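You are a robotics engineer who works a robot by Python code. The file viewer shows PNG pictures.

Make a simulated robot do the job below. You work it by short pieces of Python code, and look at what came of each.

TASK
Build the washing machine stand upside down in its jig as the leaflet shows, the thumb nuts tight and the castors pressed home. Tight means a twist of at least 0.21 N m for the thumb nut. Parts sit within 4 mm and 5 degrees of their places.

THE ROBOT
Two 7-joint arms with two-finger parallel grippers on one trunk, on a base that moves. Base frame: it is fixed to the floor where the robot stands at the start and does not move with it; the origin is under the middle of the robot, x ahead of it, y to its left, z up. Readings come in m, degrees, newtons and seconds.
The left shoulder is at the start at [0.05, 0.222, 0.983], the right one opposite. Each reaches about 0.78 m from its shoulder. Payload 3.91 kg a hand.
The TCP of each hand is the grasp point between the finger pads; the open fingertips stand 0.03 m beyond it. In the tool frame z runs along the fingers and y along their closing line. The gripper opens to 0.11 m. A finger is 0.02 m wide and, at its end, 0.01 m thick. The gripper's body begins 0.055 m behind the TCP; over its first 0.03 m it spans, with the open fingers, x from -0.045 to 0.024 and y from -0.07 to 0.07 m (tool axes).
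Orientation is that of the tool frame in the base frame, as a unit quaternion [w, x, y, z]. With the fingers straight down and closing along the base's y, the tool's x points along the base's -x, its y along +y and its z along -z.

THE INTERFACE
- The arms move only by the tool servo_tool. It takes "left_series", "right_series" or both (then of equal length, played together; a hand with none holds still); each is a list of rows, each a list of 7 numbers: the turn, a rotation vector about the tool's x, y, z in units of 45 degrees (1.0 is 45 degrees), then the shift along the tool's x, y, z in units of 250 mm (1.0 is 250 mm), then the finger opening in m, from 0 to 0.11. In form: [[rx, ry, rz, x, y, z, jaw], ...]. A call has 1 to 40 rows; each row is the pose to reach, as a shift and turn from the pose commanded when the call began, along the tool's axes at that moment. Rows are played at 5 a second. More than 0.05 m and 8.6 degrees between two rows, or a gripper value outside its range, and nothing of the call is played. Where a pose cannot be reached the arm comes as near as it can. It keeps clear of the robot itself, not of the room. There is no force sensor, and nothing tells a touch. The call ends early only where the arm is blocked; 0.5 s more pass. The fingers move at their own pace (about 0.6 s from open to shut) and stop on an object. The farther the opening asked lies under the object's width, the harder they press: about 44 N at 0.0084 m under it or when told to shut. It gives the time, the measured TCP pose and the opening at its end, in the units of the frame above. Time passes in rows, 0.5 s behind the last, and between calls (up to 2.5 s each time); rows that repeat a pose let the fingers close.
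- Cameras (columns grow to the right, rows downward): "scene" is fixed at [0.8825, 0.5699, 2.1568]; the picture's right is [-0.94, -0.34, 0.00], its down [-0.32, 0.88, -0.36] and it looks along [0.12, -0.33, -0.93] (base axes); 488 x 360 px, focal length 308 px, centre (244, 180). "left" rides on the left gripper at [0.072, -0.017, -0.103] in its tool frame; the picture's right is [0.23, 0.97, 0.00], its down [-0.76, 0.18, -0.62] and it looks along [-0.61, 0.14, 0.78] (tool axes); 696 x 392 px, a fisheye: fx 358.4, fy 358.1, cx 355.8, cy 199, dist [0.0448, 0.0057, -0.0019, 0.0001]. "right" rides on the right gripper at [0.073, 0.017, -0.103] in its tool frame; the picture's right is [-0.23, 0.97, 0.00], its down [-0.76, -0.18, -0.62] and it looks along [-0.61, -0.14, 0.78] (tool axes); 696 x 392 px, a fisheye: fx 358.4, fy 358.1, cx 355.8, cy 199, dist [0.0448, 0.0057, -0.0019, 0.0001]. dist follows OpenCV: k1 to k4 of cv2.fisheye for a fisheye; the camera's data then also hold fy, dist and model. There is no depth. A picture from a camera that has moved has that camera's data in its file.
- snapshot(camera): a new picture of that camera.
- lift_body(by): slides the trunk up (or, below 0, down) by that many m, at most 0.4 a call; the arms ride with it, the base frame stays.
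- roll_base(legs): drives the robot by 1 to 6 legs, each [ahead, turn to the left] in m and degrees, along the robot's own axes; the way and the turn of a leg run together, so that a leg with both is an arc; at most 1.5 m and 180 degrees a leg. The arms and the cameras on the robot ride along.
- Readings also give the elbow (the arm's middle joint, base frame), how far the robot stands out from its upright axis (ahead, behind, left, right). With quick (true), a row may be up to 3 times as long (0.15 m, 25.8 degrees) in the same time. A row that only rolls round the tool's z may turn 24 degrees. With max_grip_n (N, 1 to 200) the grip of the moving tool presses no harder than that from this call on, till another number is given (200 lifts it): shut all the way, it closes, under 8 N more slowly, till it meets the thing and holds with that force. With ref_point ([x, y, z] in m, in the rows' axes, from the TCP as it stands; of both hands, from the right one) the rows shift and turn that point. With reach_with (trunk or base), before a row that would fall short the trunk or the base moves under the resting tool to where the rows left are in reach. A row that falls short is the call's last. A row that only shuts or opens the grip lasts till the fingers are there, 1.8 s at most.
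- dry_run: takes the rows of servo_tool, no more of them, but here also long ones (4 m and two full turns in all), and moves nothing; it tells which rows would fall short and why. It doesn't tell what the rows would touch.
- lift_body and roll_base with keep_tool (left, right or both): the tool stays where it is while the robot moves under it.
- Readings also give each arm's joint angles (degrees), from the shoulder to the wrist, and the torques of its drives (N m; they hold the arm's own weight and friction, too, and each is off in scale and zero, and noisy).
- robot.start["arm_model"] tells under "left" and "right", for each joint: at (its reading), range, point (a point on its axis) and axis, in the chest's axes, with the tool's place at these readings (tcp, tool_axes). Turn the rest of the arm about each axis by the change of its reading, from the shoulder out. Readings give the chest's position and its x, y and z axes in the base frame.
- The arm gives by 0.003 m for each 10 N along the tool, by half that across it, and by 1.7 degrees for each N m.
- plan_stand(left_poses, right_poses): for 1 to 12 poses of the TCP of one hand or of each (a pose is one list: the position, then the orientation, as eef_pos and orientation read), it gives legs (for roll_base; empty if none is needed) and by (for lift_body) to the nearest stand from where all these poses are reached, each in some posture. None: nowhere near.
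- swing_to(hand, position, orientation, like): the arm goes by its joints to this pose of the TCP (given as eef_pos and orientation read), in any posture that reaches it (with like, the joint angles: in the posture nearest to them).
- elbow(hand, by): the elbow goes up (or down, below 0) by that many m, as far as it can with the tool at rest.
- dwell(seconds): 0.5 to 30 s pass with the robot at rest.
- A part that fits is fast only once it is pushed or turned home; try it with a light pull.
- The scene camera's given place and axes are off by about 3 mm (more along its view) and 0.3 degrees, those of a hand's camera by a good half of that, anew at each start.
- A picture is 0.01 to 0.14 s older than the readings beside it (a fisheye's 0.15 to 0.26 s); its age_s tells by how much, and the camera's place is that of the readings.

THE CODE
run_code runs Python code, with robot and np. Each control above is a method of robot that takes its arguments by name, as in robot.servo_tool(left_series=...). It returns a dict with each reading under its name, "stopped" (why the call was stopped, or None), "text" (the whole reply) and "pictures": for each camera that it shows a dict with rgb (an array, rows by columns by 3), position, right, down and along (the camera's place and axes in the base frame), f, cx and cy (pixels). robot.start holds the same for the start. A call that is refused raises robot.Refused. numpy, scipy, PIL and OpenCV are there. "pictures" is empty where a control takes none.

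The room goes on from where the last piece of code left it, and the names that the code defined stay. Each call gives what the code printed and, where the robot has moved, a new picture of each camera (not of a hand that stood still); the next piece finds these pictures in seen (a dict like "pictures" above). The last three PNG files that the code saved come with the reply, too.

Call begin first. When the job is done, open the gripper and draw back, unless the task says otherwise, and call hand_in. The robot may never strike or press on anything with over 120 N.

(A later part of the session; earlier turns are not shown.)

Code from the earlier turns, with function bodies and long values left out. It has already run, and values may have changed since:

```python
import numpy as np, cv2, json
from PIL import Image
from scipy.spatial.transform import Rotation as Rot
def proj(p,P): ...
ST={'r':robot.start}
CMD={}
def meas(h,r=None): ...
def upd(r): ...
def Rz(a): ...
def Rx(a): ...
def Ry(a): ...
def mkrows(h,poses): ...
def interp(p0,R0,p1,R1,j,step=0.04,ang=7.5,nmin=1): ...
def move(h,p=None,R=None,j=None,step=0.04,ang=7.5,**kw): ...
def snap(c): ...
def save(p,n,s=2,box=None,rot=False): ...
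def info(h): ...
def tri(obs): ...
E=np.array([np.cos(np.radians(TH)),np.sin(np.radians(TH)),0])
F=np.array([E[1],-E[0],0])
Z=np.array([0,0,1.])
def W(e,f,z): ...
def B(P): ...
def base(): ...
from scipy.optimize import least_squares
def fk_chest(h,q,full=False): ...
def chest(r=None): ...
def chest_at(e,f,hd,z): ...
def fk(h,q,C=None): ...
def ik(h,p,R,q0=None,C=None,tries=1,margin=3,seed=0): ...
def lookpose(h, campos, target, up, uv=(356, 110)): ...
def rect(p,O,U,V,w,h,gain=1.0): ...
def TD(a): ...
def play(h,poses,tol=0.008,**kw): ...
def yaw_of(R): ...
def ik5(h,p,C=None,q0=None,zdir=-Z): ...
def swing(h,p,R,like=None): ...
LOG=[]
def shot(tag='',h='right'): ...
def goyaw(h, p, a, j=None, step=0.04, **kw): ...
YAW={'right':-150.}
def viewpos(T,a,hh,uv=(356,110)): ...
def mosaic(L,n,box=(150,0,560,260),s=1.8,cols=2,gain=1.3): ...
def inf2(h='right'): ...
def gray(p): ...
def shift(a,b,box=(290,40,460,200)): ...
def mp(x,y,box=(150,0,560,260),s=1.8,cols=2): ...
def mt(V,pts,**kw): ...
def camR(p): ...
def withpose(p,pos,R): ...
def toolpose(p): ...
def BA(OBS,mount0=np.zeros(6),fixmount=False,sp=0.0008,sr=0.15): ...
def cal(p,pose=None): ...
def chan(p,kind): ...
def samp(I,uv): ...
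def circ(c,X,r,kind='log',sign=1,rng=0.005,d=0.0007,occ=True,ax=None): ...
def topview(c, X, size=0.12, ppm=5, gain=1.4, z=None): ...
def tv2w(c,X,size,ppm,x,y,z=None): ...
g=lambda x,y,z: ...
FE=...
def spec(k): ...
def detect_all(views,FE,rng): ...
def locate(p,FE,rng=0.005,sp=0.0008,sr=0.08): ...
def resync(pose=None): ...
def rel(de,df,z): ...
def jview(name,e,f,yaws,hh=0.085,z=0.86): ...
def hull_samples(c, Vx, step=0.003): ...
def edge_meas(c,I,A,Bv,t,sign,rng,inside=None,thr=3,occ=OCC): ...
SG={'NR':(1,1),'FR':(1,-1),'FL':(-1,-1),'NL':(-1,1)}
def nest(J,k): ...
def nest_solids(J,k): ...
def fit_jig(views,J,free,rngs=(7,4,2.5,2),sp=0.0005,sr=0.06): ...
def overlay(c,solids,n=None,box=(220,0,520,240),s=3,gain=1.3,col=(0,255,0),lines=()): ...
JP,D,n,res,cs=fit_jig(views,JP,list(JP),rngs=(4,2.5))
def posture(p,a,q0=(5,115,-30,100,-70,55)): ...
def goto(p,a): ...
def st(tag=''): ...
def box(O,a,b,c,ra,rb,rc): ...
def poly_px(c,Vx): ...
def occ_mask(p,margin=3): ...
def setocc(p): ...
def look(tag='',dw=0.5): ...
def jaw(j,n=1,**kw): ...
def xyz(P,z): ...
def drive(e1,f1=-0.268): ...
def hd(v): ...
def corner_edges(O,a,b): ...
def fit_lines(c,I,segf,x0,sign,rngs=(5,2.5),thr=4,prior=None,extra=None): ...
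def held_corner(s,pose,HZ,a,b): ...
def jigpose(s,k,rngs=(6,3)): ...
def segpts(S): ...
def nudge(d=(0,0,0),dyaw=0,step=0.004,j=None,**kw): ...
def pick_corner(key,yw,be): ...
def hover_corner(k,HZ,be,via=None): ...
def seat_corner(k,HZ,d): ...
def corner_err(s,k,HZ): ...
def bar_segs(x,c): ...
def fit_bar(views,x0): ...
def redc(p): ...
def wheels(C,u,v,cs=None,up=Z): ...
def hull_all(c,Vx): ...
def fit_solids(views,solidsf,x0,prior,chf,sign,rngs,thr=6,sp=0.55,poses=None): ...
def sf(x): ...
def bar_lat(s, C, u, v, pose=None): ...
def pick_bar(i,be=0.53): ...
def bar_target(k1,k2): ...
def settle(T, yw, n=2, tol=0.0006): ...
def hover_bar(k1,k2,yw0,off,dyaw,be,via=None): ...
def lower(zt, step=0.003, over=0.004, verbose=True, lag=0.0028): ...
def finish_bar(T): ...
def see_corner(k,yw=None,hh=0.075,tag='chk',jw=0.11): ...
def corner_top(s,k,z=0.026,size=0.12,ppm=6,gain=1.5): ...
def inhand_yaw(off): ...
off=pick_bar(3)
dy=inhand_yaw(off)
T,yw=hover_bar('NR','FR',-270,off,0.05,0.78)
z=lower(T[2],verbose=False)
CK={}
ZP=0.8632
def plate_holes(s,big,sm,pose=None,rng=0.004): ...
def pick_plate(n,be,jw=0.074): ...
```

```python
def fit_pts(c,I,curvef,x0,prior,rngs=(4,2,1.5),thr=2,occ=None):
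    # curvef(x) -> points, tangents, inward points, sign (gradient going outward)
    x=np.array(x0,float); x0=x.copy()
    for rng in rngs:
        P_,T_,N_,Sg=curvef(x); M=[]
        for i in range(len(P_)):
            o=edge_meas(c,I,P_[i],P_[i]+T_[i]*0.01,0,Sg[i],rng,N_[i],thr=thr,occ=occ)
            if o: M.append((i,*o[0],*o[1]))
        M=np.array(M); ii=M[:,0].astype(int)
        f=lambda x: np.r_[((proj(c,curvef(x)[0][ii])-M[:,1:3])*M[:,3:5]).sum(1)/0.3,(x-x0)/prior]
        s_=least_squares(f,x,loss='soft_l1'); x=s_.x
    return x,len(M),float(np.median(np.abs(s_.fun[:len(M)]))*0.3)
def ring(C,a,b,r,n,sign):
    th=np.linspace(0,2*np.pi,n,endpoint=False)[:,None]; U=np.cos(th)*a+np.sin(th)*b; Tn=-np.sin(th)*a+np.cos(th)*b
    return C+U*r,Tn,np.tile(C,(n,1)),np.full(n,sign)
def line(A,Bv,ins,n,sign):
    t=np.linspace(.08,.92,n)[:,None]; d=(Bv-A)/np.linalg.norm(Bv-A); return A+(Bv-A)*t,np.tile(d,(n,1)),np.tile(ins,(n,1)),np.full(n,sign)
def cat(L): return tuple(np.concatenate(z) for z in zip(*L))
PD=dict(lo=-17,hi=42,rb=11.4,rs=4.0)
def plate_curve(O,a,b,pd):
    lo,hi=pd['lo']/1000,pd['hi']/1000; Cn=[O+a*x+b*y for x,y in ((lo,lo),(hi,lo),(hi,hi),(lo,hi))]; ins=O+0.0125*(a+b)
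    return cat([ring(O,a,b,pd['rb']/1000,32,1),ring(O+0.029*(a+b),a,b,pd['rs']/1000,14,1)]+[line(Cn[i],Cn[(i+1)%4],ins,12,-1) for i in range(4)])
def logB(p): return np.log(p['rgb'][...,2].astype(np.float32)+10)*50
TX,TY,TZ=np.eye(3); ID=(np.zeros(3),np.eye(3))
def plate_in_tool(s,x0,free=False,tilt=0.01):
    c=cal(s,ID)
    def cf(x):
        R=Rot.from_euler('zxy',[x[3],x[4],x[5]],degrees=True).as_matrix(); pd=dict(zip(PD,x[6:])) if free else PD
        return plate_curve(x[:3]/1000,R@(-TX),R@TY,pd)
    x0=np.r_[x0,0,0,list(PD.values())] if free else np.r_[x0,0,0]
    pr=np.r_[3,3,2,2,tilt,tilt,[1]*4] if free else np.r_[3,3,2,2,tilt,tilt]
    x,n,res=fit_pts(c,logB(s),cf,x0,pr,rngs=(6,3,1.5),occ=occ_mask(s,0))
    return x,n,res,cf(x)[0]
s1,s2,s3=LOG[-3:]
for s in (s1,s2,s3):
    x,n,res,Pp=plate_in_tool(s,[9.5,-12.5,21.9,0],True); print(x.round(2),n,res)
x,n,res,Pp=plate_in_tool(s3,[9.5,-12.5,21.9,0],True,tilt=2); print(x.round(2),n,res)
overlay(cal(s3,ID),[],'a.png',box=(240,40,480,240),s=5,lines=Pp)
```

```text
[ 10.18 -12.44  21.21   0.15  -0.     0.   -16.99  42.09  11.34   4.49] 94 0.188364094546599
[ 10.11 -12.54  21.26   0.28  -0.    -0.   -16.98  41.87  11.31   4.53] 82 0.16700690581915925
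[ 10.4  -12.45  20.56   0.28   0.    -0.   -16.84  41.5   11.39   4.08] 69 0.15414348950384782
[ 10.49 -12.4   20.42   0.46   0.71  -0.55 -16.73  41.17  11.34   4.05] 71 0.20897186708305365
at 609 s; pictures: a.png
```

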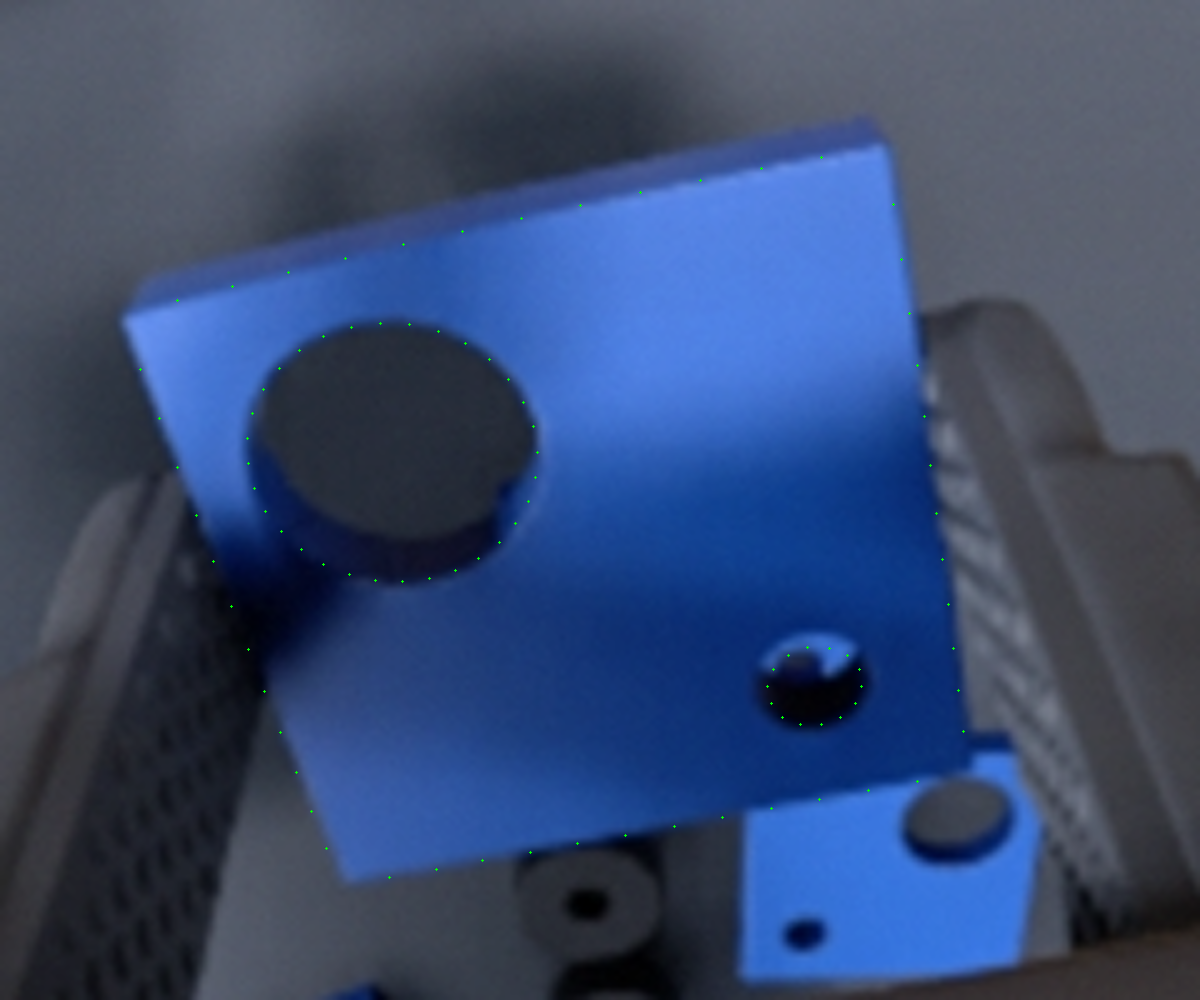

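```python
PD=dict(lo=-17,hi=42,rb=11.33,rs=4.5)
ZB=JP['z']+0.0466
def corner_pose(k):
    s=CK[k]; setocc(s); O,a,b=nest(JP,k); o=circ(cal(s),xyz(O,ZB),0.00375); return o[0]
for k in SG: print(k,(B(corner_pose(k)-nest(JP,k)[0])*1000).round(1))
def plate_err(s,k,px):
    t,R=toolpose(s); H=t+R@(px[:3]/1000); o=circ(cal(s),xyz(H,ZB),0.00375,occ=False,rng=0.003)
    return H-o[0]-Z*0.0082,o[1],o[0]
def hover_plate(k,px,be,via=None):
    O,a,b=nest(JP,k); dg=hd(a+b); dg=dg-360 if dg>0 else dg; yw=dg-45+px[3]
    T=xyz(0.5*(O+corner_pose(k)),ZB+0.0082)-TD(yw)@(px[:3]/1000); print('contact TCP',B(T).round(4),yw)
    drive(be)
    if via is not None: goto(via,yw); goyaw('right',xyz(T,1.0),yw,step=0.025)
    else: goto(xyz(T,1.01),yw)
    goyaw('right',T+Z*0.015,yw,step=0.015); s=look(); nudge(T+Z*0.0035-toolpose(s)[0],step=0.004)
    for i in range(4):
        s=look('plate'+k); d,sc,Xb=plate_err(s,k,px); dy=(yaw_of(toolpose(s)[1])-yw+180)%360-180
        print('err',(B(d)*1000).round(2),round(sc,1),'yaw',round(dy,2),'boss',(B(Xb-O)*1000).round(1))
        if np.linalg.norm(d[:2])<0.00035 or i==3: break
        nudge(-d*[1,1,0]*0.9,-dy if abs(dy)>0.35 else 0)
    c=cal(s); overlay(c,[],'a.png',box=(240,40,480,240),s=4,lines=np.vstack([ring(Xb,E,F,0.00375,16,1)[0],ring(Xb,E,F,0.0105,30,1)[0]]))
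    return T,yw,d
px=np.array([10.15,-12.5,21.3,0.2])
T,yw,d=hover_plate('NL',px,1.1)
```

```text
NR [-0.2  0.1 46.6]
FR [ 0.4  0.2 46.6]
FL [ 1.1 -0.2 46.6]
NL [ 1.4 -0.4 46.6]
contact TCP [1.4011 0.102  0.9518] -180.31991943277052
base [ 1.104 -0.269 15.9  ]
err [-0.7  -3.4   3.64] 3.6 yaw 0.19 boss [-0.3  1.7 46.6]
err [-2.4  -2.    3.22] 3.1 yaw 0.2 boss [ 1.4  3.7 46.6]
err [-1.4  -3.    3.23] 4.0 yaw 0.2 boss [ 3.2  7.2 46.6]
err [-1.7  -0.8   3.95] 4.3 yaw 0.21 boss [ 5.   8.1 46.6]
at 621 s; pictures: scene, right, left, a.png
```

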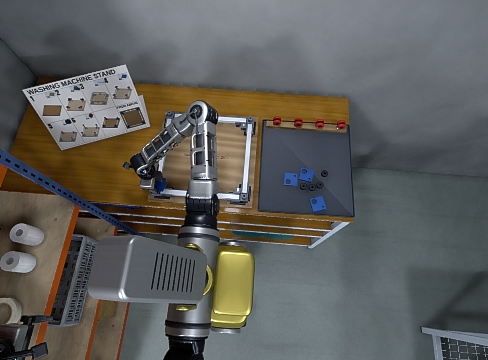

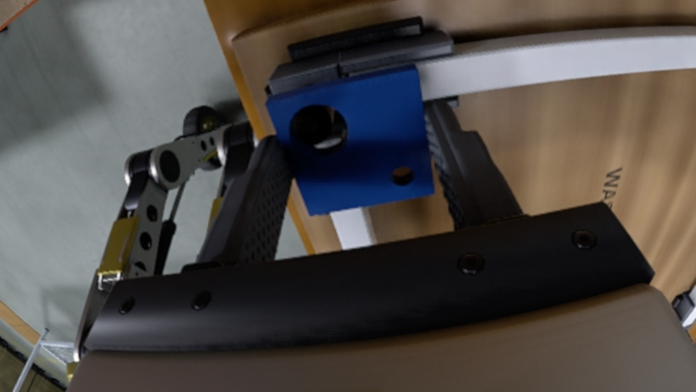

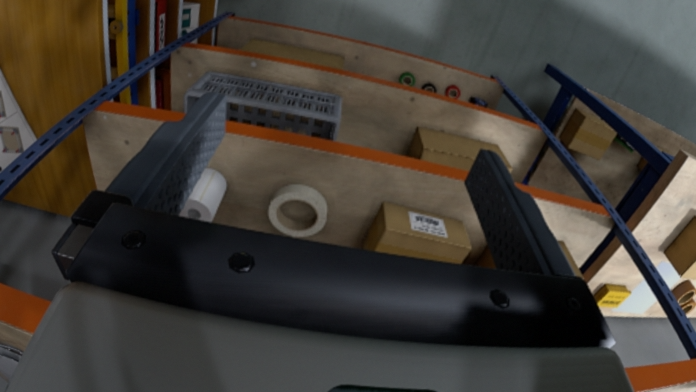

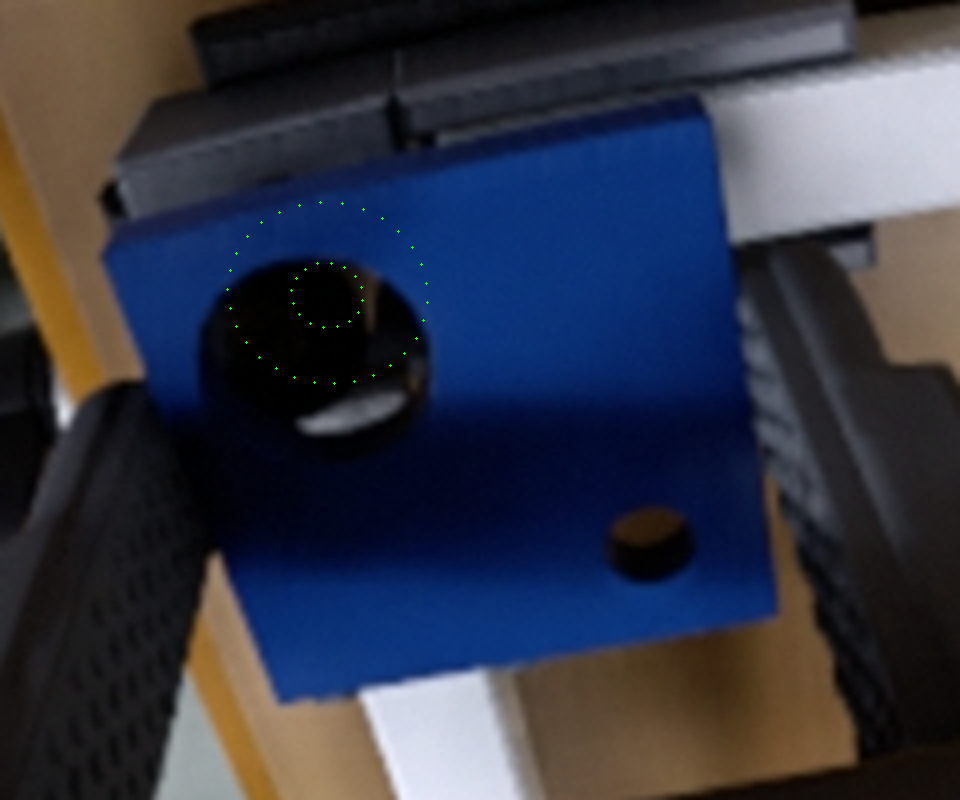

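```python
s=look(); nudge(T+Z*0.0035-toolpose(s)[0],step=0.004); s=look('plateNL'); st()
O,a,b=nest(JP,'NL'); Xb=corner_pose('NL')
def gam(p,g=0.5): 
    q=dict(p); q['rgb']=(255*(p['rgb']/255.)**g).astype(np.uint8); return q
overlay(gam(cal(s)),[],'a.png',box=(220,0,540,260),s=4,gain=1.2,lines=np.vstack([ring(Xb,E,F,0.00375,10,1)[0],ring(Xb,E,F,0.0105,24,1)[0]]))
```

```text
B [1.4013 0.1015 0.9561] err [ 0.7  0.6 -0.4] rerr [ 0.13 -0.1   0.19] w 0.0579 q [ -9 103 -13 127 -92  65  37] tq [6.97, 6.72, 3.5, 0.42, 0.13, -0.09, -0.06]
at 623 s; pictures: scene, right, a.png
```

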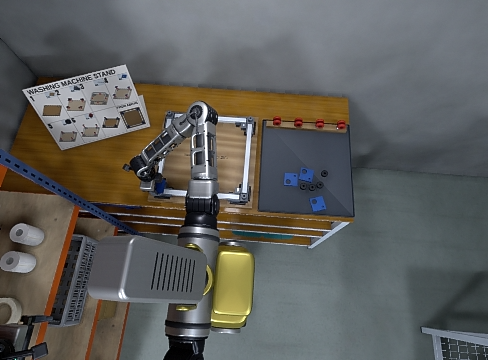

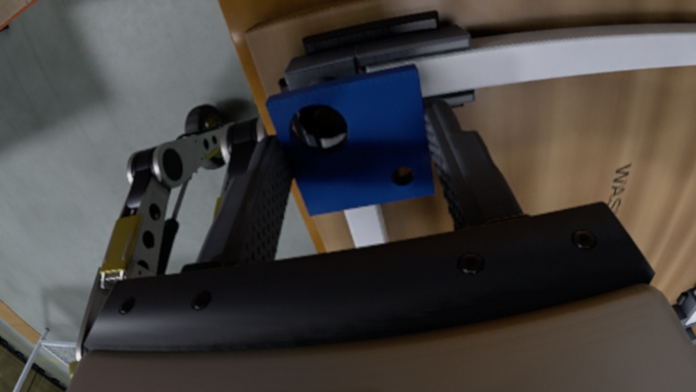

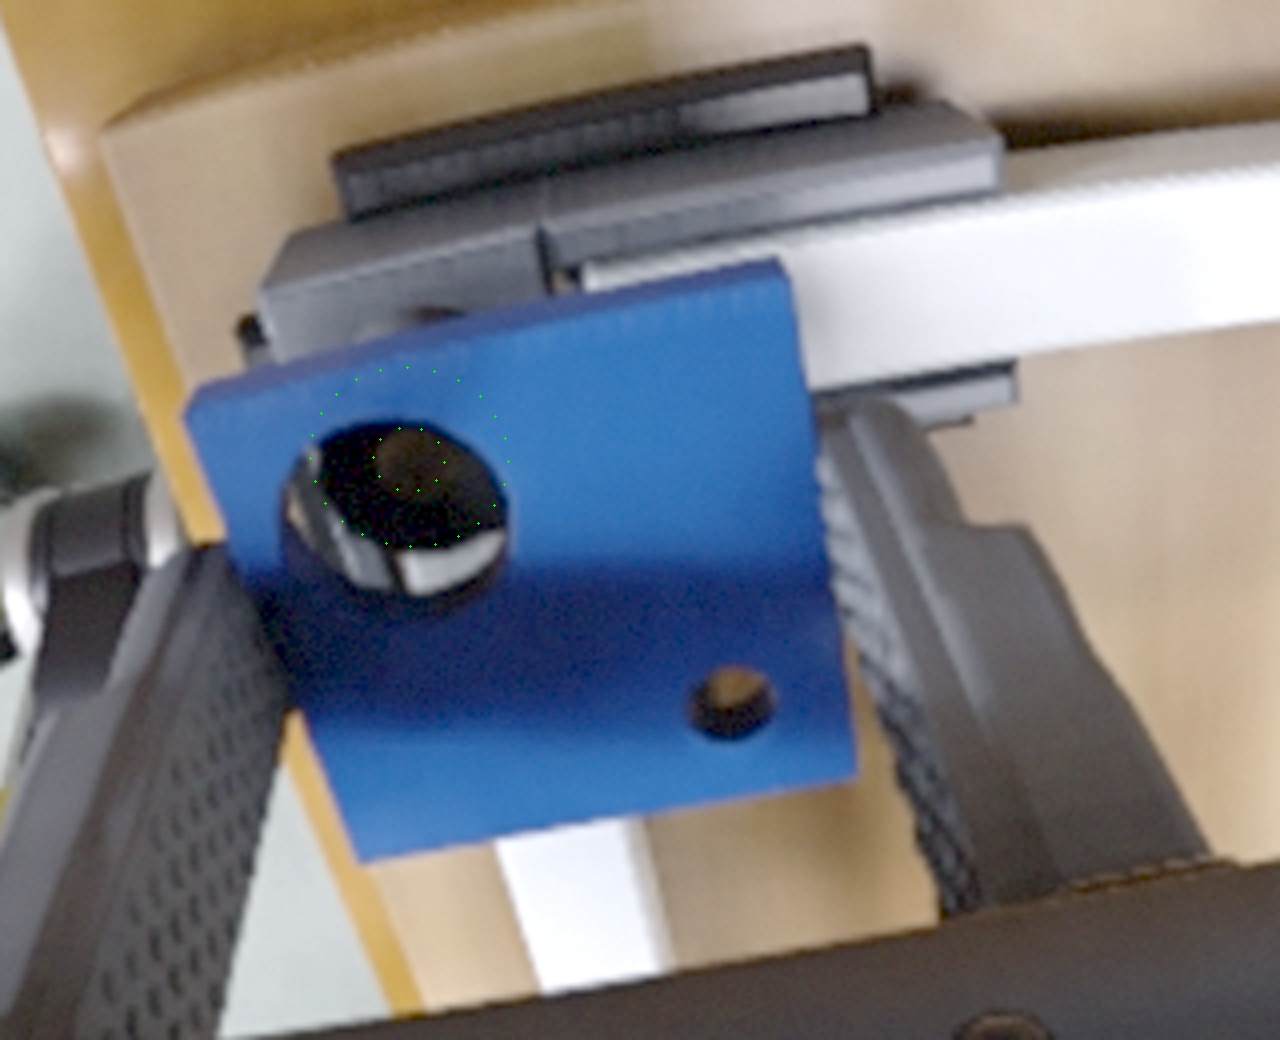

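```python
ZT=JP['z']+0.0257
def Bch(p): return p['rgb'][...,2].astype(np.float32)
def bar_edge_curve(Ob,a,b,m,campos,s0=0.075,s1=0.15,n=16):
    L=[]
    for (u,v),(lat,ang) in zip(((a,b),(b,a)),(m[:2],m[2:])):
        uu=u+v*np.radians(ang); C=xyz(Ob,ZT)+u*0.1+v*lat/1000; sg=-np.sign((campos-C)@v)
        L.append(line(C+uu*(s0-.1)+v*sg*0.01,C+uu*(s1-.1)+v*sg*0.01,C,n,-1))
    return cat(L)
CM={}
def map_corner(k,s):
    setocc(s); O,a,b=nest(JP,k); c=cal(s); Ob=circ(c,xyz(O,ZB),0.00375)[0]
    m,n,res=fit_pts(c,Bch(s),lambda m: bar_edge_curve(Ob,a,b,m,c['position'],s1=0.17,n=24),[0,0,0,0],np.array([2,.3,2,.3]),thr=6,occ=occ_mask(s))
    print(k,m.round(2),n,res); CM[k]=(Ob,m)
for k in SG: map_corner(k,CK[k])
def loc_corner(s,k,s0=0.075,s1=0.15,extra_occ=None):
    # returns the tool pose corrected against the mapped corner
    t,R=toolpose(s); c=cal(s); O,a,b=nest(JP,k); Ob,m=CM[k]; oc=occ_mask(s)
    if extra_occ is not None: cv2.fillConvexPoly(oc,poly_px(c,extra_occ),1); oc=cv2.dilate(oc,np.ones((5,5),np.uint8))
    cf=lambda x: bar_edge_curve(Ob+W(x[0],x[1],0)/1000,Rz(x[2])@a,Rz(x[2])@b,m,c['position'],s0,s1,24)
    x,n,res=fit_pts(c,Bch(s),cf,[0,0,0],np.array([1.5,1.5,.12]),rngs=(6,2.5,1.5),thr=6,occ=oc)
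    return x,n,res,cf(x)[0],Ob+W(x[0],x[1],0)/1000,hd(Rz(x[2])@(a+b))
def plate_err(s,k,px):
    t,R=toolpose(s); H=t+R@(px[:3]/1000)
    solid=box(H,-R[:,0],R[:,1],R[:,2],(-.017,.042),(-.017,.042),(0,.008))
    x,n,res,Pp,Xb,dg=loc_corner(s,k,extra_occ=solid)
    dy=(yaw_of(R)-px[3]+45-dg+180)%360-180
    return H-Xb-Z*0.0082,dy,(x.round(2),n,round(res,2)),Xb,Pp
d,dy,dbg,Xb,Pp=plate_err(s,'NL',px); print((B(d)*1000).round(2),dy,dbg)
for p in [q for q in LOG if q['tag']=='plateNL'][:4]:
    o=plate_err(p,'NL',px); print((B(o[0])*1000).round(2),o[1:3])
def show_plate(s,Xb,Pp,n='a.png'):
    overlay(gam(cal(s)),[],n,box=(220,0,540,260),s=4,gain=1.1,lines=np.vstack([Pp,ring(Xb,E,F,0.00375,10,1)[0],ring(Xb,E,F,0.0105,24,1)[0]]))
show_plate(s,Xb,Pp)
```

```text
NR [-0.01 -0.03  0.06  0.08] 43 0.03685330460445636
FR [ 0.29  0.14 -0.04 -0.17] 43 0.05556678605611645
FL [-0.12 -0.11 -0.67  0.03] 44 0.03333571688372694
NL [ 0.43  0.09 -0.73 -0.01] 42 0.02631373895149962
[ 0.03 -1.7   4.81] 0.28693509991762767 (array([-0.82,  1.04, -0.12]), 28, 0.12)
[-2.17 -2.86  3.64] (np.float64(0.26135489484227037), (array([-0.18,  1.6 , -0.07]), 28, 0.13))
[-1.96  1.79  3.22] (np.float64(0.25203518895591515), (array([-0.4 ,  0.34, -0.05]), 28, 0.16))
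[0.03 3.6  3.23] (np.float64(0.28565340812519935), (array([ 0.34,  1.01, -0.08]), 27, 0.13))
[1.31 6.42 3.95] (np.float64(0.28743592228033776), (array([ 0.57,  1.28, -0.08]), 27, 0.13))
at 623 s; pictures: a.png
```

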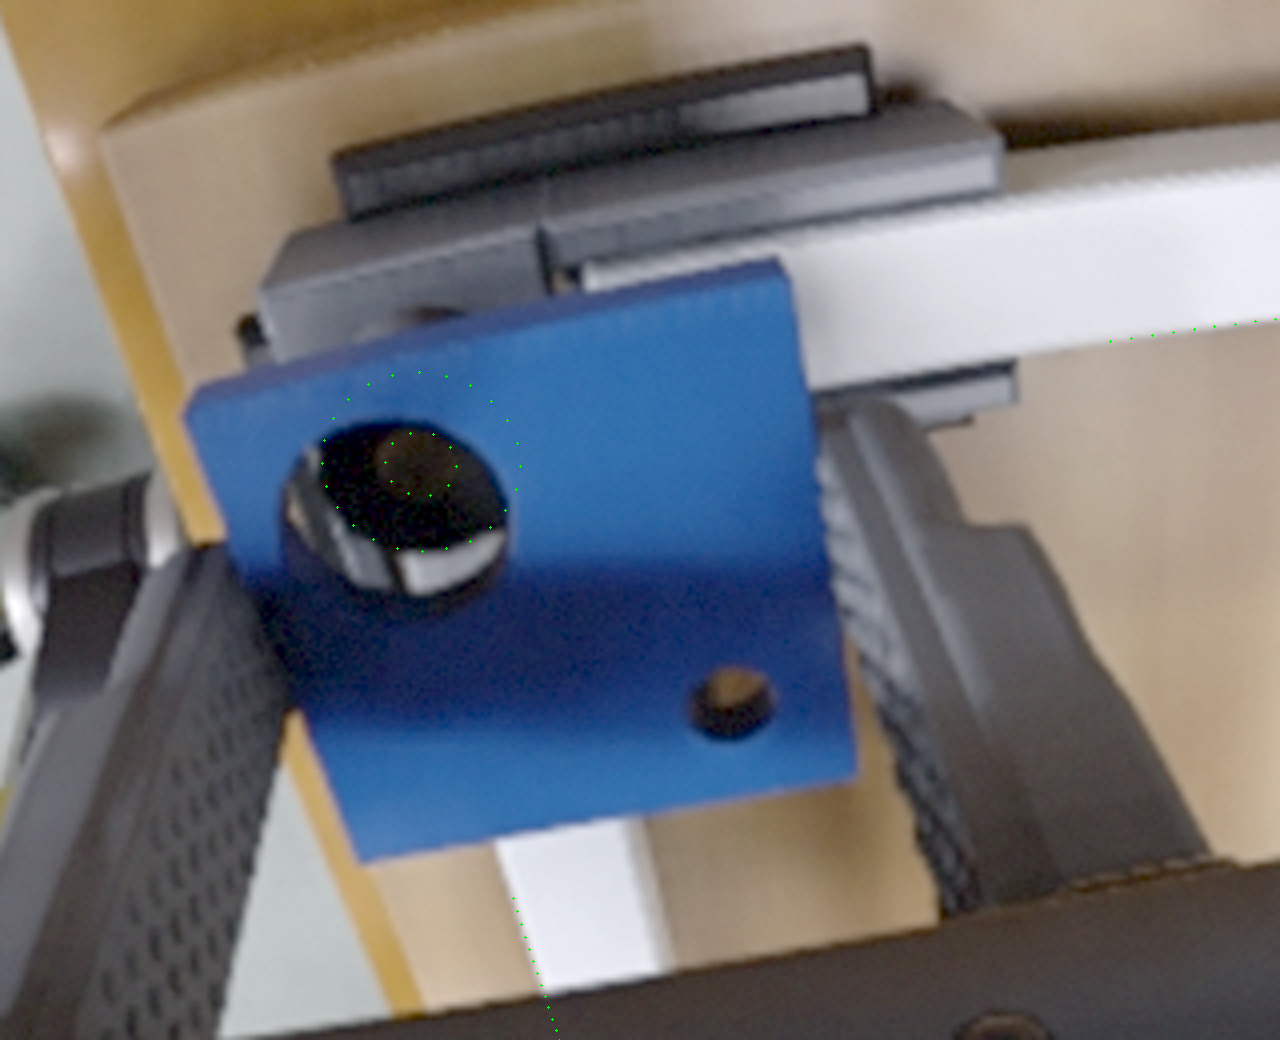

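```python
def align_plate(k,px,gap=0.002,n=5,tol=0.0003):
    for i in range(n):
        s=look('plate'+k); d,dy,dbg,Xb,Pp=plate_err(s,k,px); print(' err',(B(d)*1000).round(2),'yaw',round(dy,2),dbg)
        assert np.linalg.norm(d[:2])<0.005 and dbg[1]>14
        if (np.linalg.norm(d[:2])<tol and d[2]<gap+0.0015) or i==n-1: break
        dz=-(d[2]-gap) if d[2]>gap+0.001 else 0
        nudge(-d*[1,1,0]*0.9+Z*dz,-dy if abs(dy)>0.4 else 0)
    show_plate(s,Xb,Pp); return d
def insert_plate(k,px,T):
    for i in range(20):
        z0=meas('right')[0][2]; nudge(-Z*(0.0015 if z0>T[2]-0.006 else 0.003)); z=meas('right')[0][2]; lag=z-CMD['right'][0][2]
        s=look(); d,dy,dbg,Xb,Pp=plate_err(s,k,px); print((B(d)*1000).round(2),round(dy,2),'z',round((z-T[2])*1000,1),'lag',round(lag*1000,1),ST['r']['right_joint torques'])
        if lag>0.0028 and z>z0-0.0007: break
    show_plate(s,Xb,Pp,'c.png'); return z-T[2]
d=align_plate('NL',px)
dz=insert_plate('NL',px,T); print(dz)
```

```text
err [ 0.2  -1.53  4.91] yaw 0.26 (array([-1.  ,  0.92, -0.09]), 28, 0.13)
 err [-1.37 -0.3   1.37] yaw 0.23 (array([ 0.6 , -0.09, -0.03]), 27, 0.14)
 err [0.4  0.4  1.46] yaw 0.26 (array([-0.87,  0.8 , -0.06]), 26, 0.14)
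 err [0.45 0.33 1.55] yaw 0.26 (array([-0.9 ,  0.82, -0.06]), 26, 0.13)
 err [-0.82 -0.77  1.17] yaw 0.31 (array([-0.37,  1.05, -0.09]), 27, 0.13)
[-0.51  0.33 -1.23] 0.25 z -0.8 lag -1.1 [6.28, 6.5, 3.94, 0.73, 0.01, 0.1, 0.01]
[-0.57  0.29 -1.13] 0.27 z -0.3 lag 0.9 [6.85, 6.74, 3.53, 1.08, 0.21, 0.03, -0.05]
[-0.38  0.35 -2.91] 0.26 z -3.2 lag -0.5 [7.07, 7.21, 3.85, 0.78, 0.17, -0.06, -0.07]
[-0.62  0.37 -4.29] 0.19 z -4.7 lag -0.5 [6.39, 6.67, 3.22, 0.81, 0.32, 0.13, -0.06]
[-0.72 -0.72 -5.59] 0.18 z -5.6 lag 0.1 [6.69, 6.66, 3.67, 0.65, 0.12, 0.03, -0.09]
[-0.83  0.16 -7.88] 0.17 z -8.3 lag -1.1 [6.87, 6.52, 3.81, 1.21, 0.17, -0.09, -0.03]
[-0.39  0.09 -9.64] 0.2 z -10.7 lag -0.5 [6.89, 6.82, 3.64, 1.04, 0.2, -0.09, -0.03]
[ -0.6    0.75 -13.16] 0.24 z -12.9 lag 0.3 [6.49, 7.2, 3.82, 1.13, 0.19, -0.07, -0.07]
[ -0.51   1.32 -16.1 ] 0.25 z -15.8 lag 0.4 [7.1, 6.55, 3.85, 1.2, 0.13, -0.08, -0.05]
[  0.64   1.5  -19.18] 0.19 z -19.1 lag 0.1 [7.03, 6.89, 3.8, 1.45, 0.13, -0.06, -0.06]
[ -0.15   1.73 -20.1 ] 0.23 z -20.2 lag 2.0 [5.23, 6.01, 2.73, 1.37, 0.19, -0.33, -0.04]
[  0.15   1.62 -20.26] -0.17 z -20.3 lag 4.9 [4.13, 5.2, 1.77, 1.0, 0.01, -0.97, 0.0]
-0.020316486186043092
at 639 s; pictures: scene, right, a.png, c.png
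```

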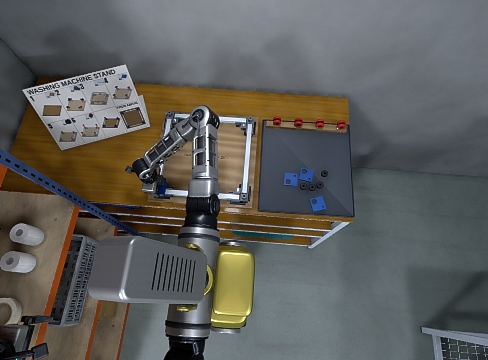

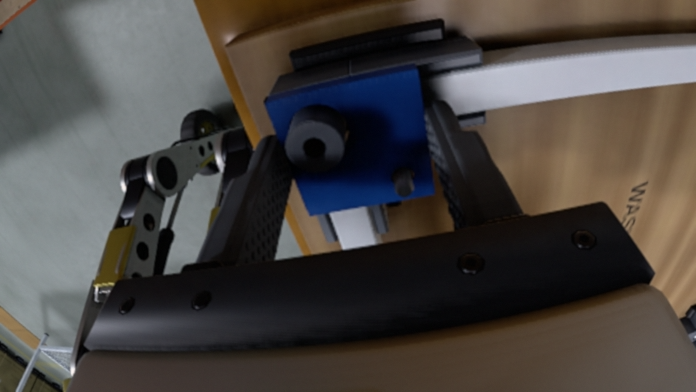

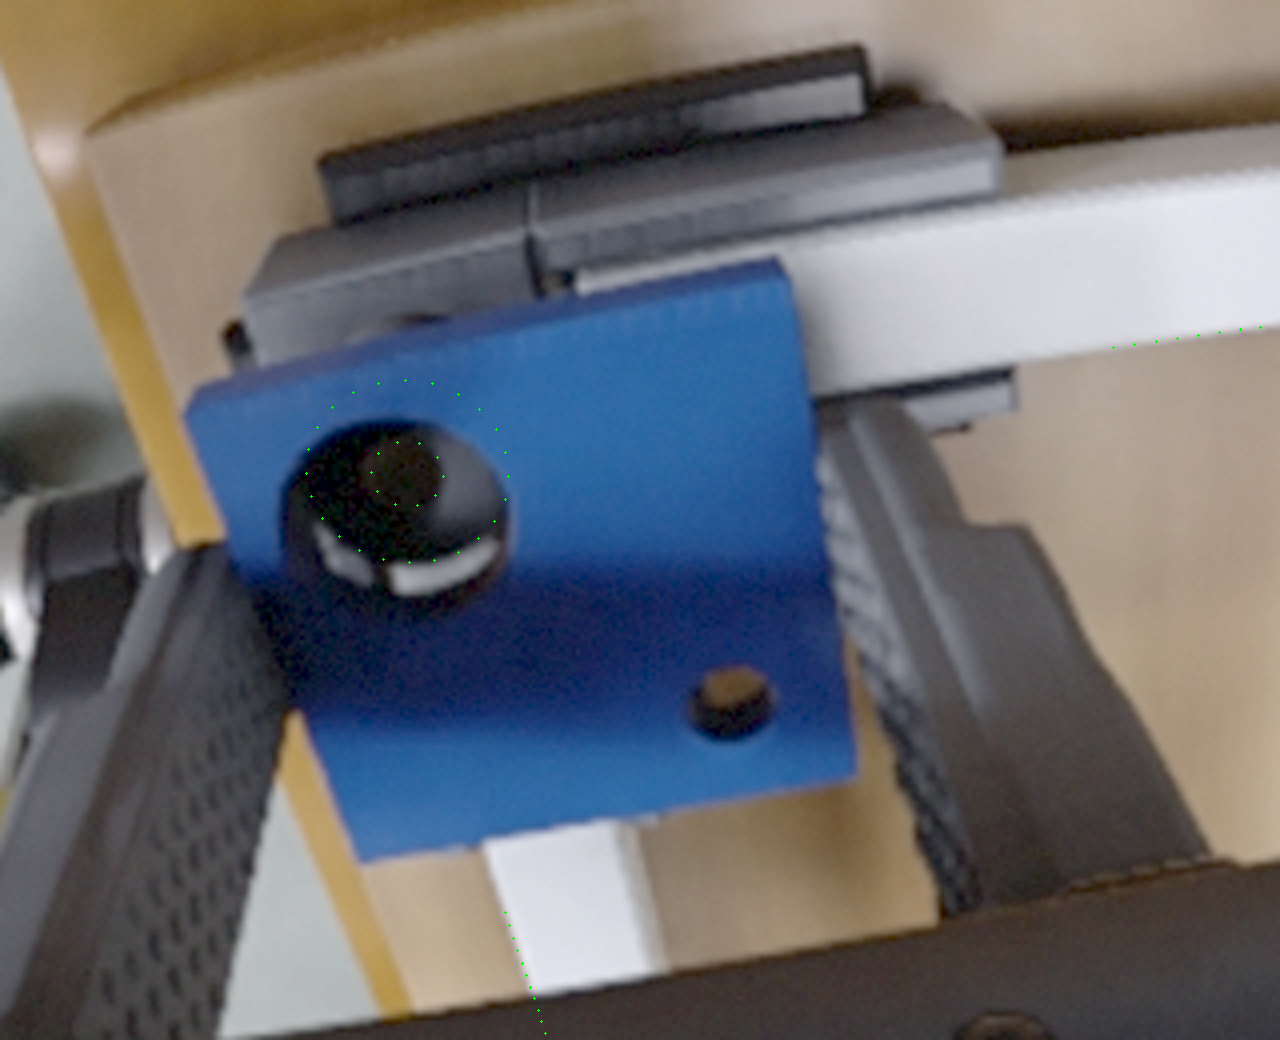

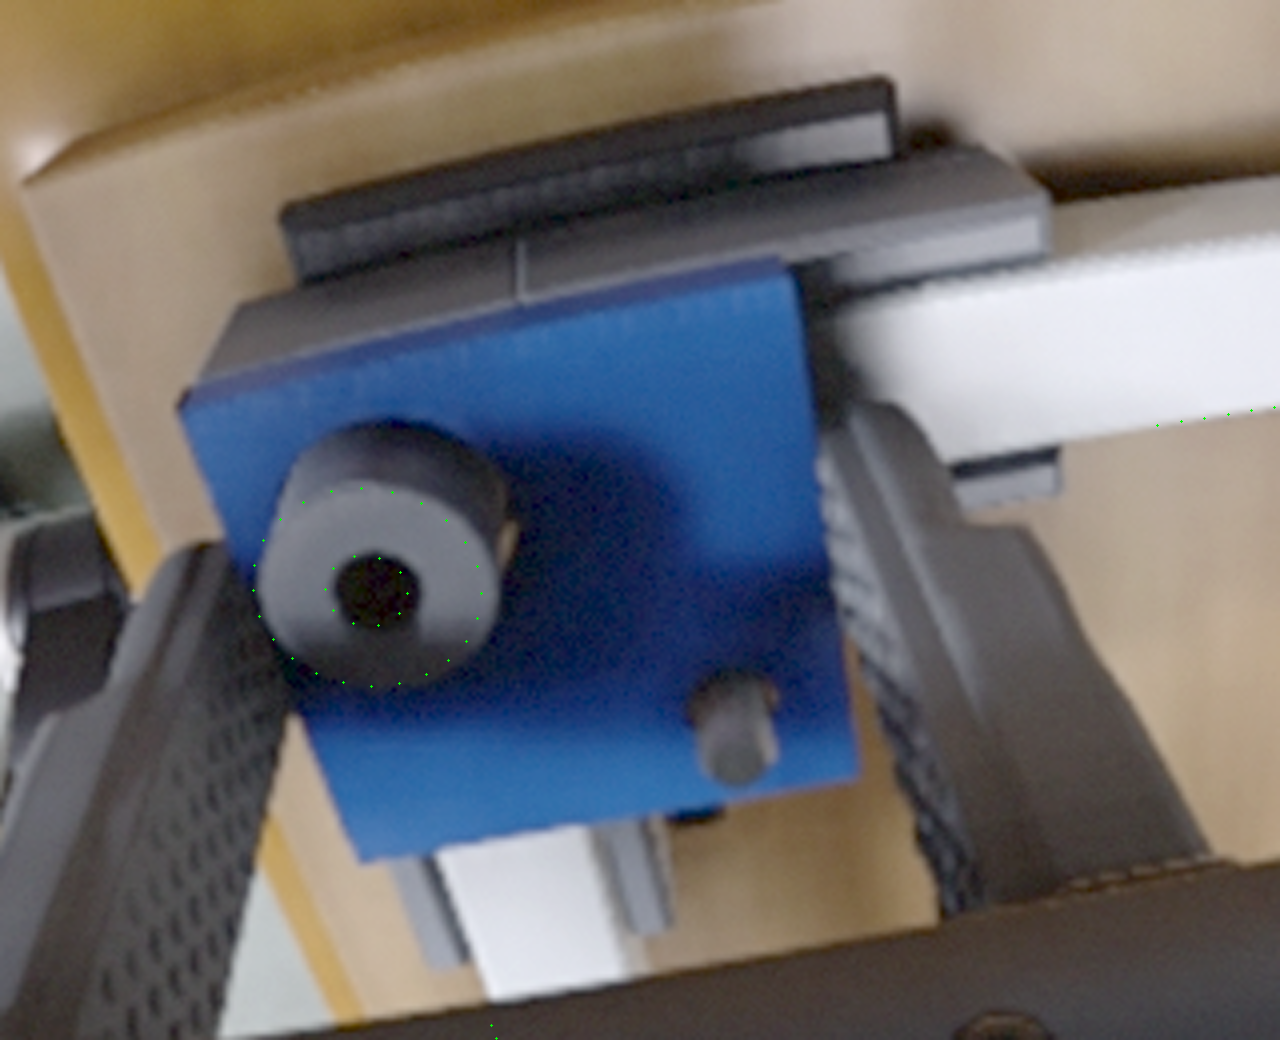

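```python
def release_plate(k):
    lag=meas('right')[0][2]-CMD['right'][0][2]; nudge(Z*(lag-0.0005)); jaw(0.074); st()
    nudge(Z*0.03,step=0.01); goyaw('right',xyz(CMD['right'][0],1.01),YAW['right'],step=0.03); s=look('platedone'+k); return s
def plate_px():
    s2,s3=LOG[-2:]; hz=(toolpose(s2)[0][2]-ZP)*1000; out=[]
    for s in (s2,s3):
        x,n,res,Pp=plate_in_tool(s,[11.5,-12.5,hz,0] if not out else out[0][:4]); print('plate in tool',x[:4].round(2),n,round(res,2)); out.append(x[:4])
    assert np.abs(out[0]-out[1]).max()<1.2
    return out[0]
def hover_plate(k,px,be,via=None):
    O,a,b=nest(JP,k); dg=hd(a+b); dg=dg-360 if dg>0 else dg; yw=dg-45+px[3]
    T=xyz(0.5*(O+CM[k][0]),ZB+0.0082)-TD(yw)@(px[:3]/1000); print('contact TCP',B(T).round(4),yw)
    drive(be)
    if via is not None: goto(via,yw); goyaw('right',xyz(T,1.0),yw,step=0.025)
    else: goto(xyz(T,1.01),yw)
    goyaw('right',T+Z*0.015,yw,step=0.015); s=look(); nudge(T+Z*0.004-toolpose(s)[0],step=0.004)
    return T,yw,align_plate(k,px)
s=release_plate('NL'); save(s,'c.png',3,box=(220,0,520,240))
goyaw('right',rel(0.22,0.24,1.03),-180)
pick_plate('p2',0.57); px=plate_px()
T,yw,d=hover_plate('FL',px,1.2,via=W(1.36,0.40,1.04))
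```

```text
B [1.4012 0.102  0.9317] err [0.3 0.1 0.7] rerr [-0.1  -0.13  0.06] w 0.074 q [-14  98 -10 126 -98  66  38] tq [6.81, 6.61, 3.63, 1.36, 0.15, -0.05, -0.07]
base [ 0.581 -0.27  15.8  ]
 B [0.8279 0.1984 0.91  ] err [0.4 0.1 0. ] rerr [-0.1  -0.13 -0.22] w 0.074 q [  4 113 -49 118 -86  41  16] tq [5.23, 8.59, 2.71, -0.1, 0.17, -0.07, -0.07]
holes [-0.1 -0.2  0. ] [-0.3  0.2  0. ] (6.6, 5.1)
floor B [0.8281 0.1974 0.8843] err [ 1.4 -0.2  1.3] rerr [ 0.    0.   -0.22] w 0.074 q [  2 109 -49 117 -92  40  18] tq [2.96, 6.42, 1.41, 0.0, 0.19, -0.02, -0.16]
 B [0.8281 0.1973 0.8843] err [ 1.4 -0.2 -0.7] rerr [ 0.    0.   -0.22] w 0.0739 q [  2 109 -49 117 -92  41  18] tq [4.36, 6.98, 2.62, 1.41, 0.43, -0.22, -0.06]
 B [0.8281 0.1971 0.8846] err [ 1.4 -0.5 -0.4] rerr [-0.13  0.1  -0.11] w 0.0579 q [  2 109 -49 117 -92  40  19] tq [3.5, 7.63, 1.66, 0.66, 0.19, 0.38, -0.08]
TCP over floor touch 0.37621456813008436
 B [0.8259 0.1966 1.0289] err [-0.8 -1.  -1.1] rerr [-0.13  0.1   0.  ] w 0.0579 q [ 18 130 -47 124 -66  53   3] tq [3.44, 7.01, 3.22, -2.0, 0.12, -0.11, -0.04]
in tool [ 12.2 -12.7  21.5] [-16.9  16.3  21.5] (6.0, 5.7) dist 41.11358731604746 rel 44.901457749504495
plate in tool [ 12.35 -12.68  20.67  -0.06] 82 0.17
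plate in tool [ 12.19 -12.79  20.95  -0.26] 72 0.26
contact TCP [1.3952 0.4569 0.9512] -270.5836915713117
base [ 1.223 -0.274 16.3  ]
 err [-0.26  1.32  4.61] yaw 0.13 (array([-0.42, -0.11, -0.03]), 28, 0.13)
 err [1.06 0.78 0.59] yaw 0.14 (array([-1.47, -0.87, -0.04]), 26, 0.12)
 err [-0.3   0.48  1.67] yaw 0.1 (array([-0.25, -0.11,  0.02]), 27, 0.09)
 err [ 0.57 -0.54  1.85] yaw 0.14 (array([-0.26, -0.95,  0.02]), 27, 0.12)
 err [ 0.03 -0.95  0.51] yaw 0.15 (array([-0.61, -0.43, -0.05]), 27, 0.13)
at 677 s; pictures: scene, right, left, c.png, b.png, a.png
```

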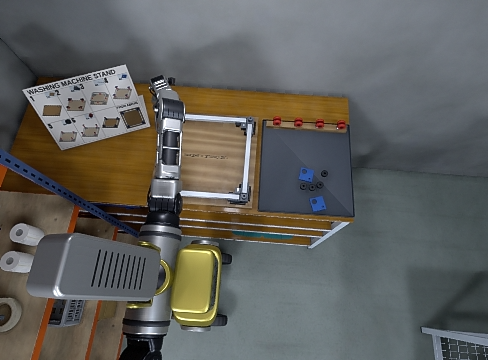

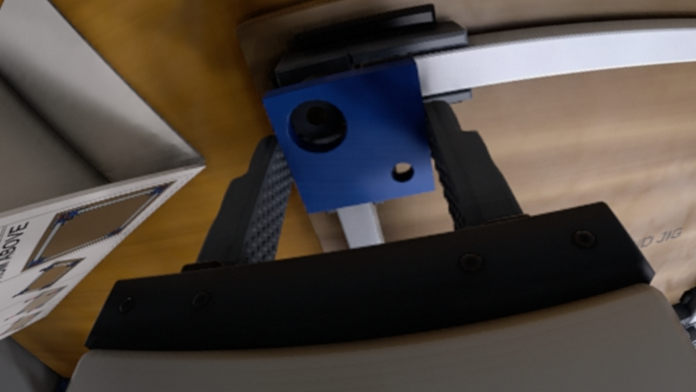

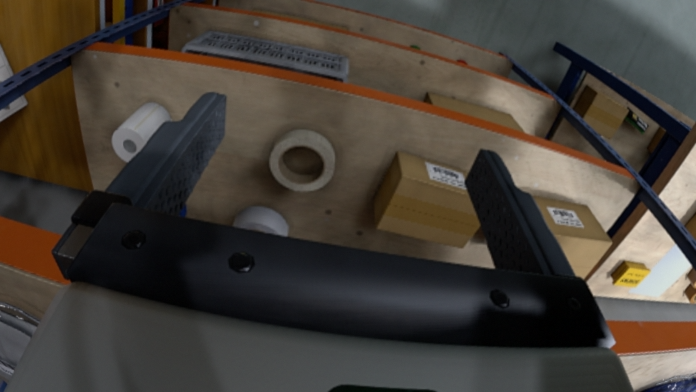

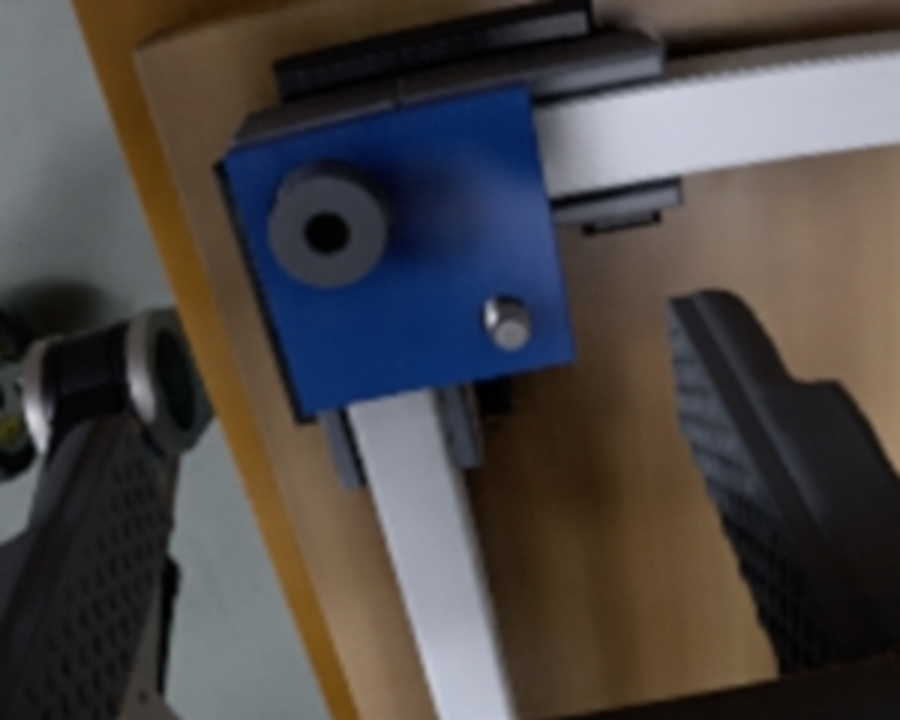

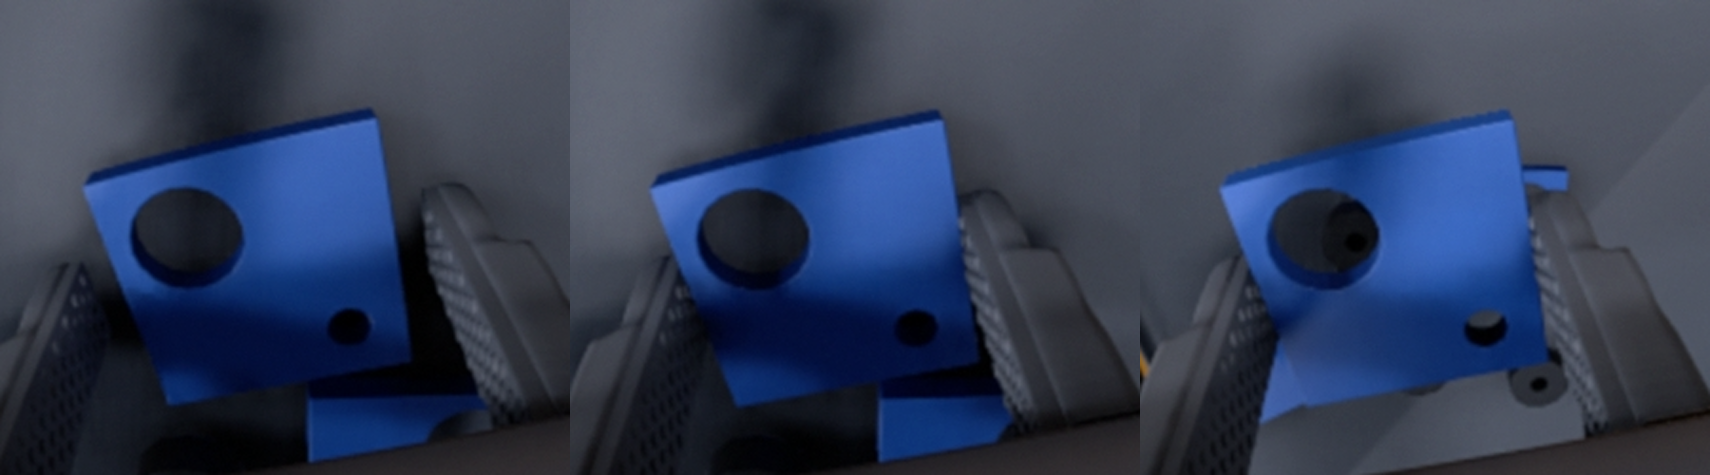

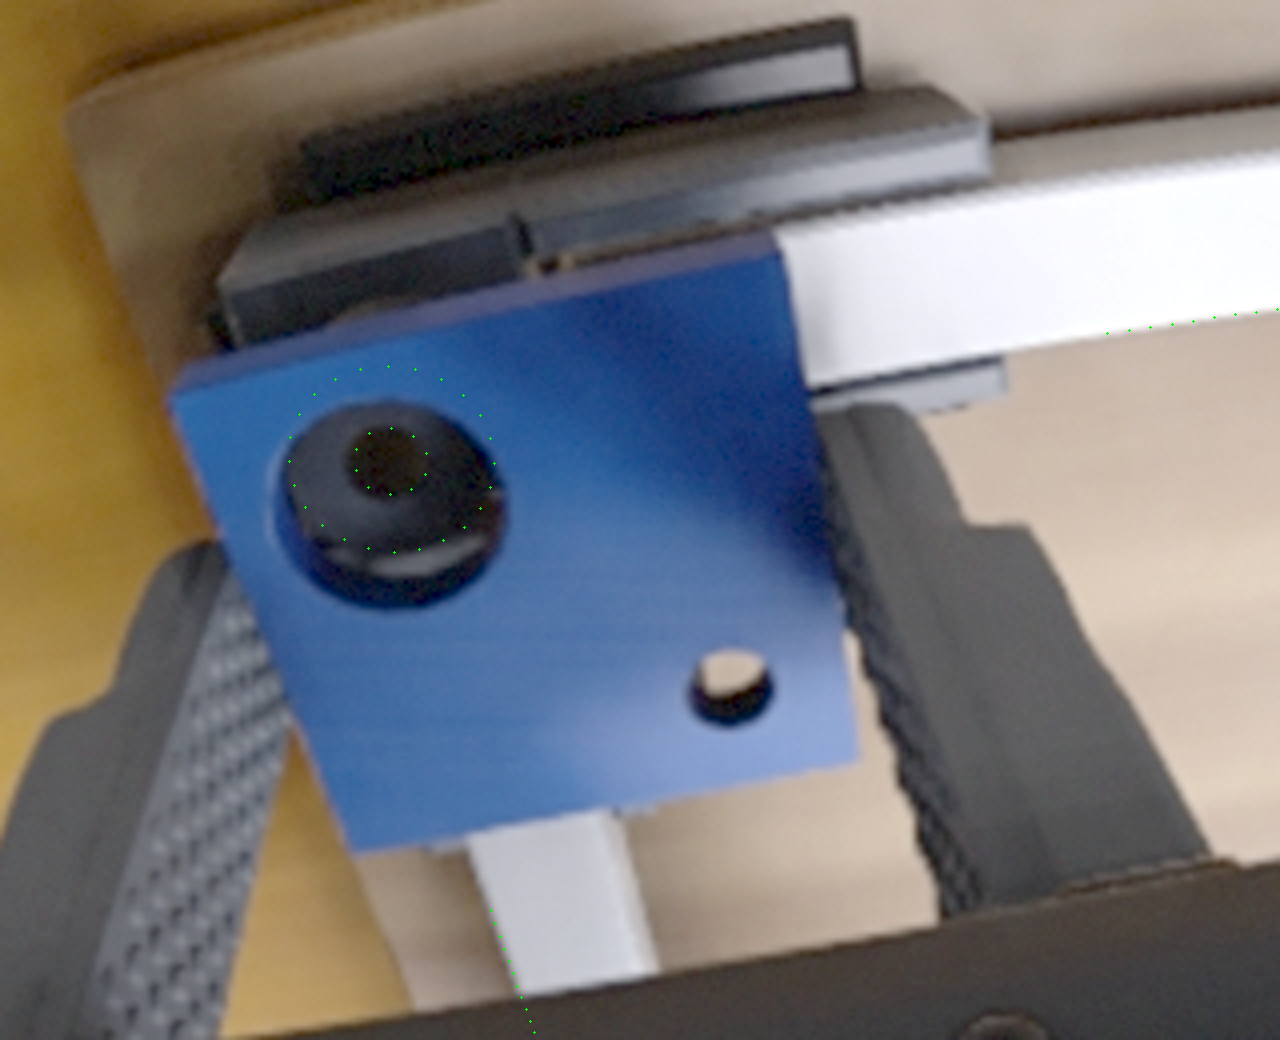

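```python
def insert_plate(k,px,T):
    for i in range(24):
        z0=meas('right')[0][2]; nudge(-Z*(0.0012 if (z0>T[2]-0.004 or z0<T[2]-0.0175) else 0.003)); z=meas('right')[0][2]; lag=z-CMD['right'][0][2]
        s=look(); d,dy,dbg,Xb,Pp=plate_err(s,k,px); print((B(d)*1000).round(2),round(dy,2),'z',round((z-T[2])*1000,1),'lag',round(lag*1000,1),ST['r']['right_joint torques'])
        if lag>0.0025 and z>z0-0.0006: break
    show_plate(s,Xb,Pp,'c.png'); return z-T[2]
nudge(F*0.0004)
dz=insert_plate('FL',px,T); print(dz)
assert dz<-0.0185
s=release_plate('FL'); save(s,'c.png',3,box=(220,0,520,240))
```

```text
[ 0.06  0.01 -0.08] 0.11 z 0.5 lag 0.2 [3.43, 12.18, 1.81, -4.79, 0.17, 0.0, -0.07]
[ 0.01  0.17 -1.  ] 0.13 z -0.8 lag 0.1 [3.08, 11.68, 1.43, -4.69, 0.14, -0.04, -0.03]
[ 0.08 -0.49 -1.8 ] 0.12 z -1.3 lag 0.8 [3.1, 11.51, 1.11, -3.84, 0.2, 0.26, -0.09]
[ 0.18 -0.5  -3.66] 0.05 z -2.9 lag 0.4 [3.01, 10.98, 1.35, -2.89, 0.34, 0.58, -0.06]
[ 0.36 -0.82 -4.58] 0.08 z -5.2 lag -0.7 [3.15, 10.71, 1.41, -2.6, 0.39, 0.76, -0.06]
[-1.38 -1.47 -7.85] 0.19 z -7.8 lag -0.3 [3.3, 11.22, 1.57, -3.18, 0.36, 0.56, -0.06]
[ -0.77  -1.32 -10.23] 0.17 z -9.7 lag 0.8 [2.92, 10.96, 1.46, -2.98, 0.44, 0.7, -0.07]
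[ -1.34  -1.38 -14.34] 0.14 z -13.9 lag -0.4 [3.42, 12.06, 1.62, -4.23, 0.18, 0.15, -0.08]
[ -1.14  -1.67 -16.76] 0.2 z -16.3 lag 0.2 [2.9, 11.07, 1.79, -3.01, 0.48, 0.58, -0.05]
[  0.33  -1.23 -20.14] 0.15 z -20.0 lag -0.5 [3.5, 11.36, 1.47, -4.38, 0.12, 0.14, -0.04]
[  0.28  -1.26 -20.19] 0.15 z -20.1 lag 0.6 [2.73, 11.1, 1.38, -3.32, 0.2, 0.01, -0.03]
[  0.28  -1.12 -20.22] 0.15 z -20.1 lag 1.8 [2.78, 10.81, 1.22, -3.95, 0.04, -0.42, -0.05]
[  0.28  -1.18 -20.19] 0.16 z -20.1 lag 3.0 [2.43, 9.67, 1.02, -3.02, 0.18, -0.22, -0.07]
-0.020089792067924384
 B [1.3953 0.4541 0.9318] err [ 0.4 -2.1  1.2] rerr [-0.07 -0.09 -0.05] w 0.0739 q [ -1 106 -62  59 -33  54  30] tq [2.8, 11.35, 1.9, -4.67, 0.03, 0.03, -0.11]
at 694 s; pictures: scene, right, c.png
```

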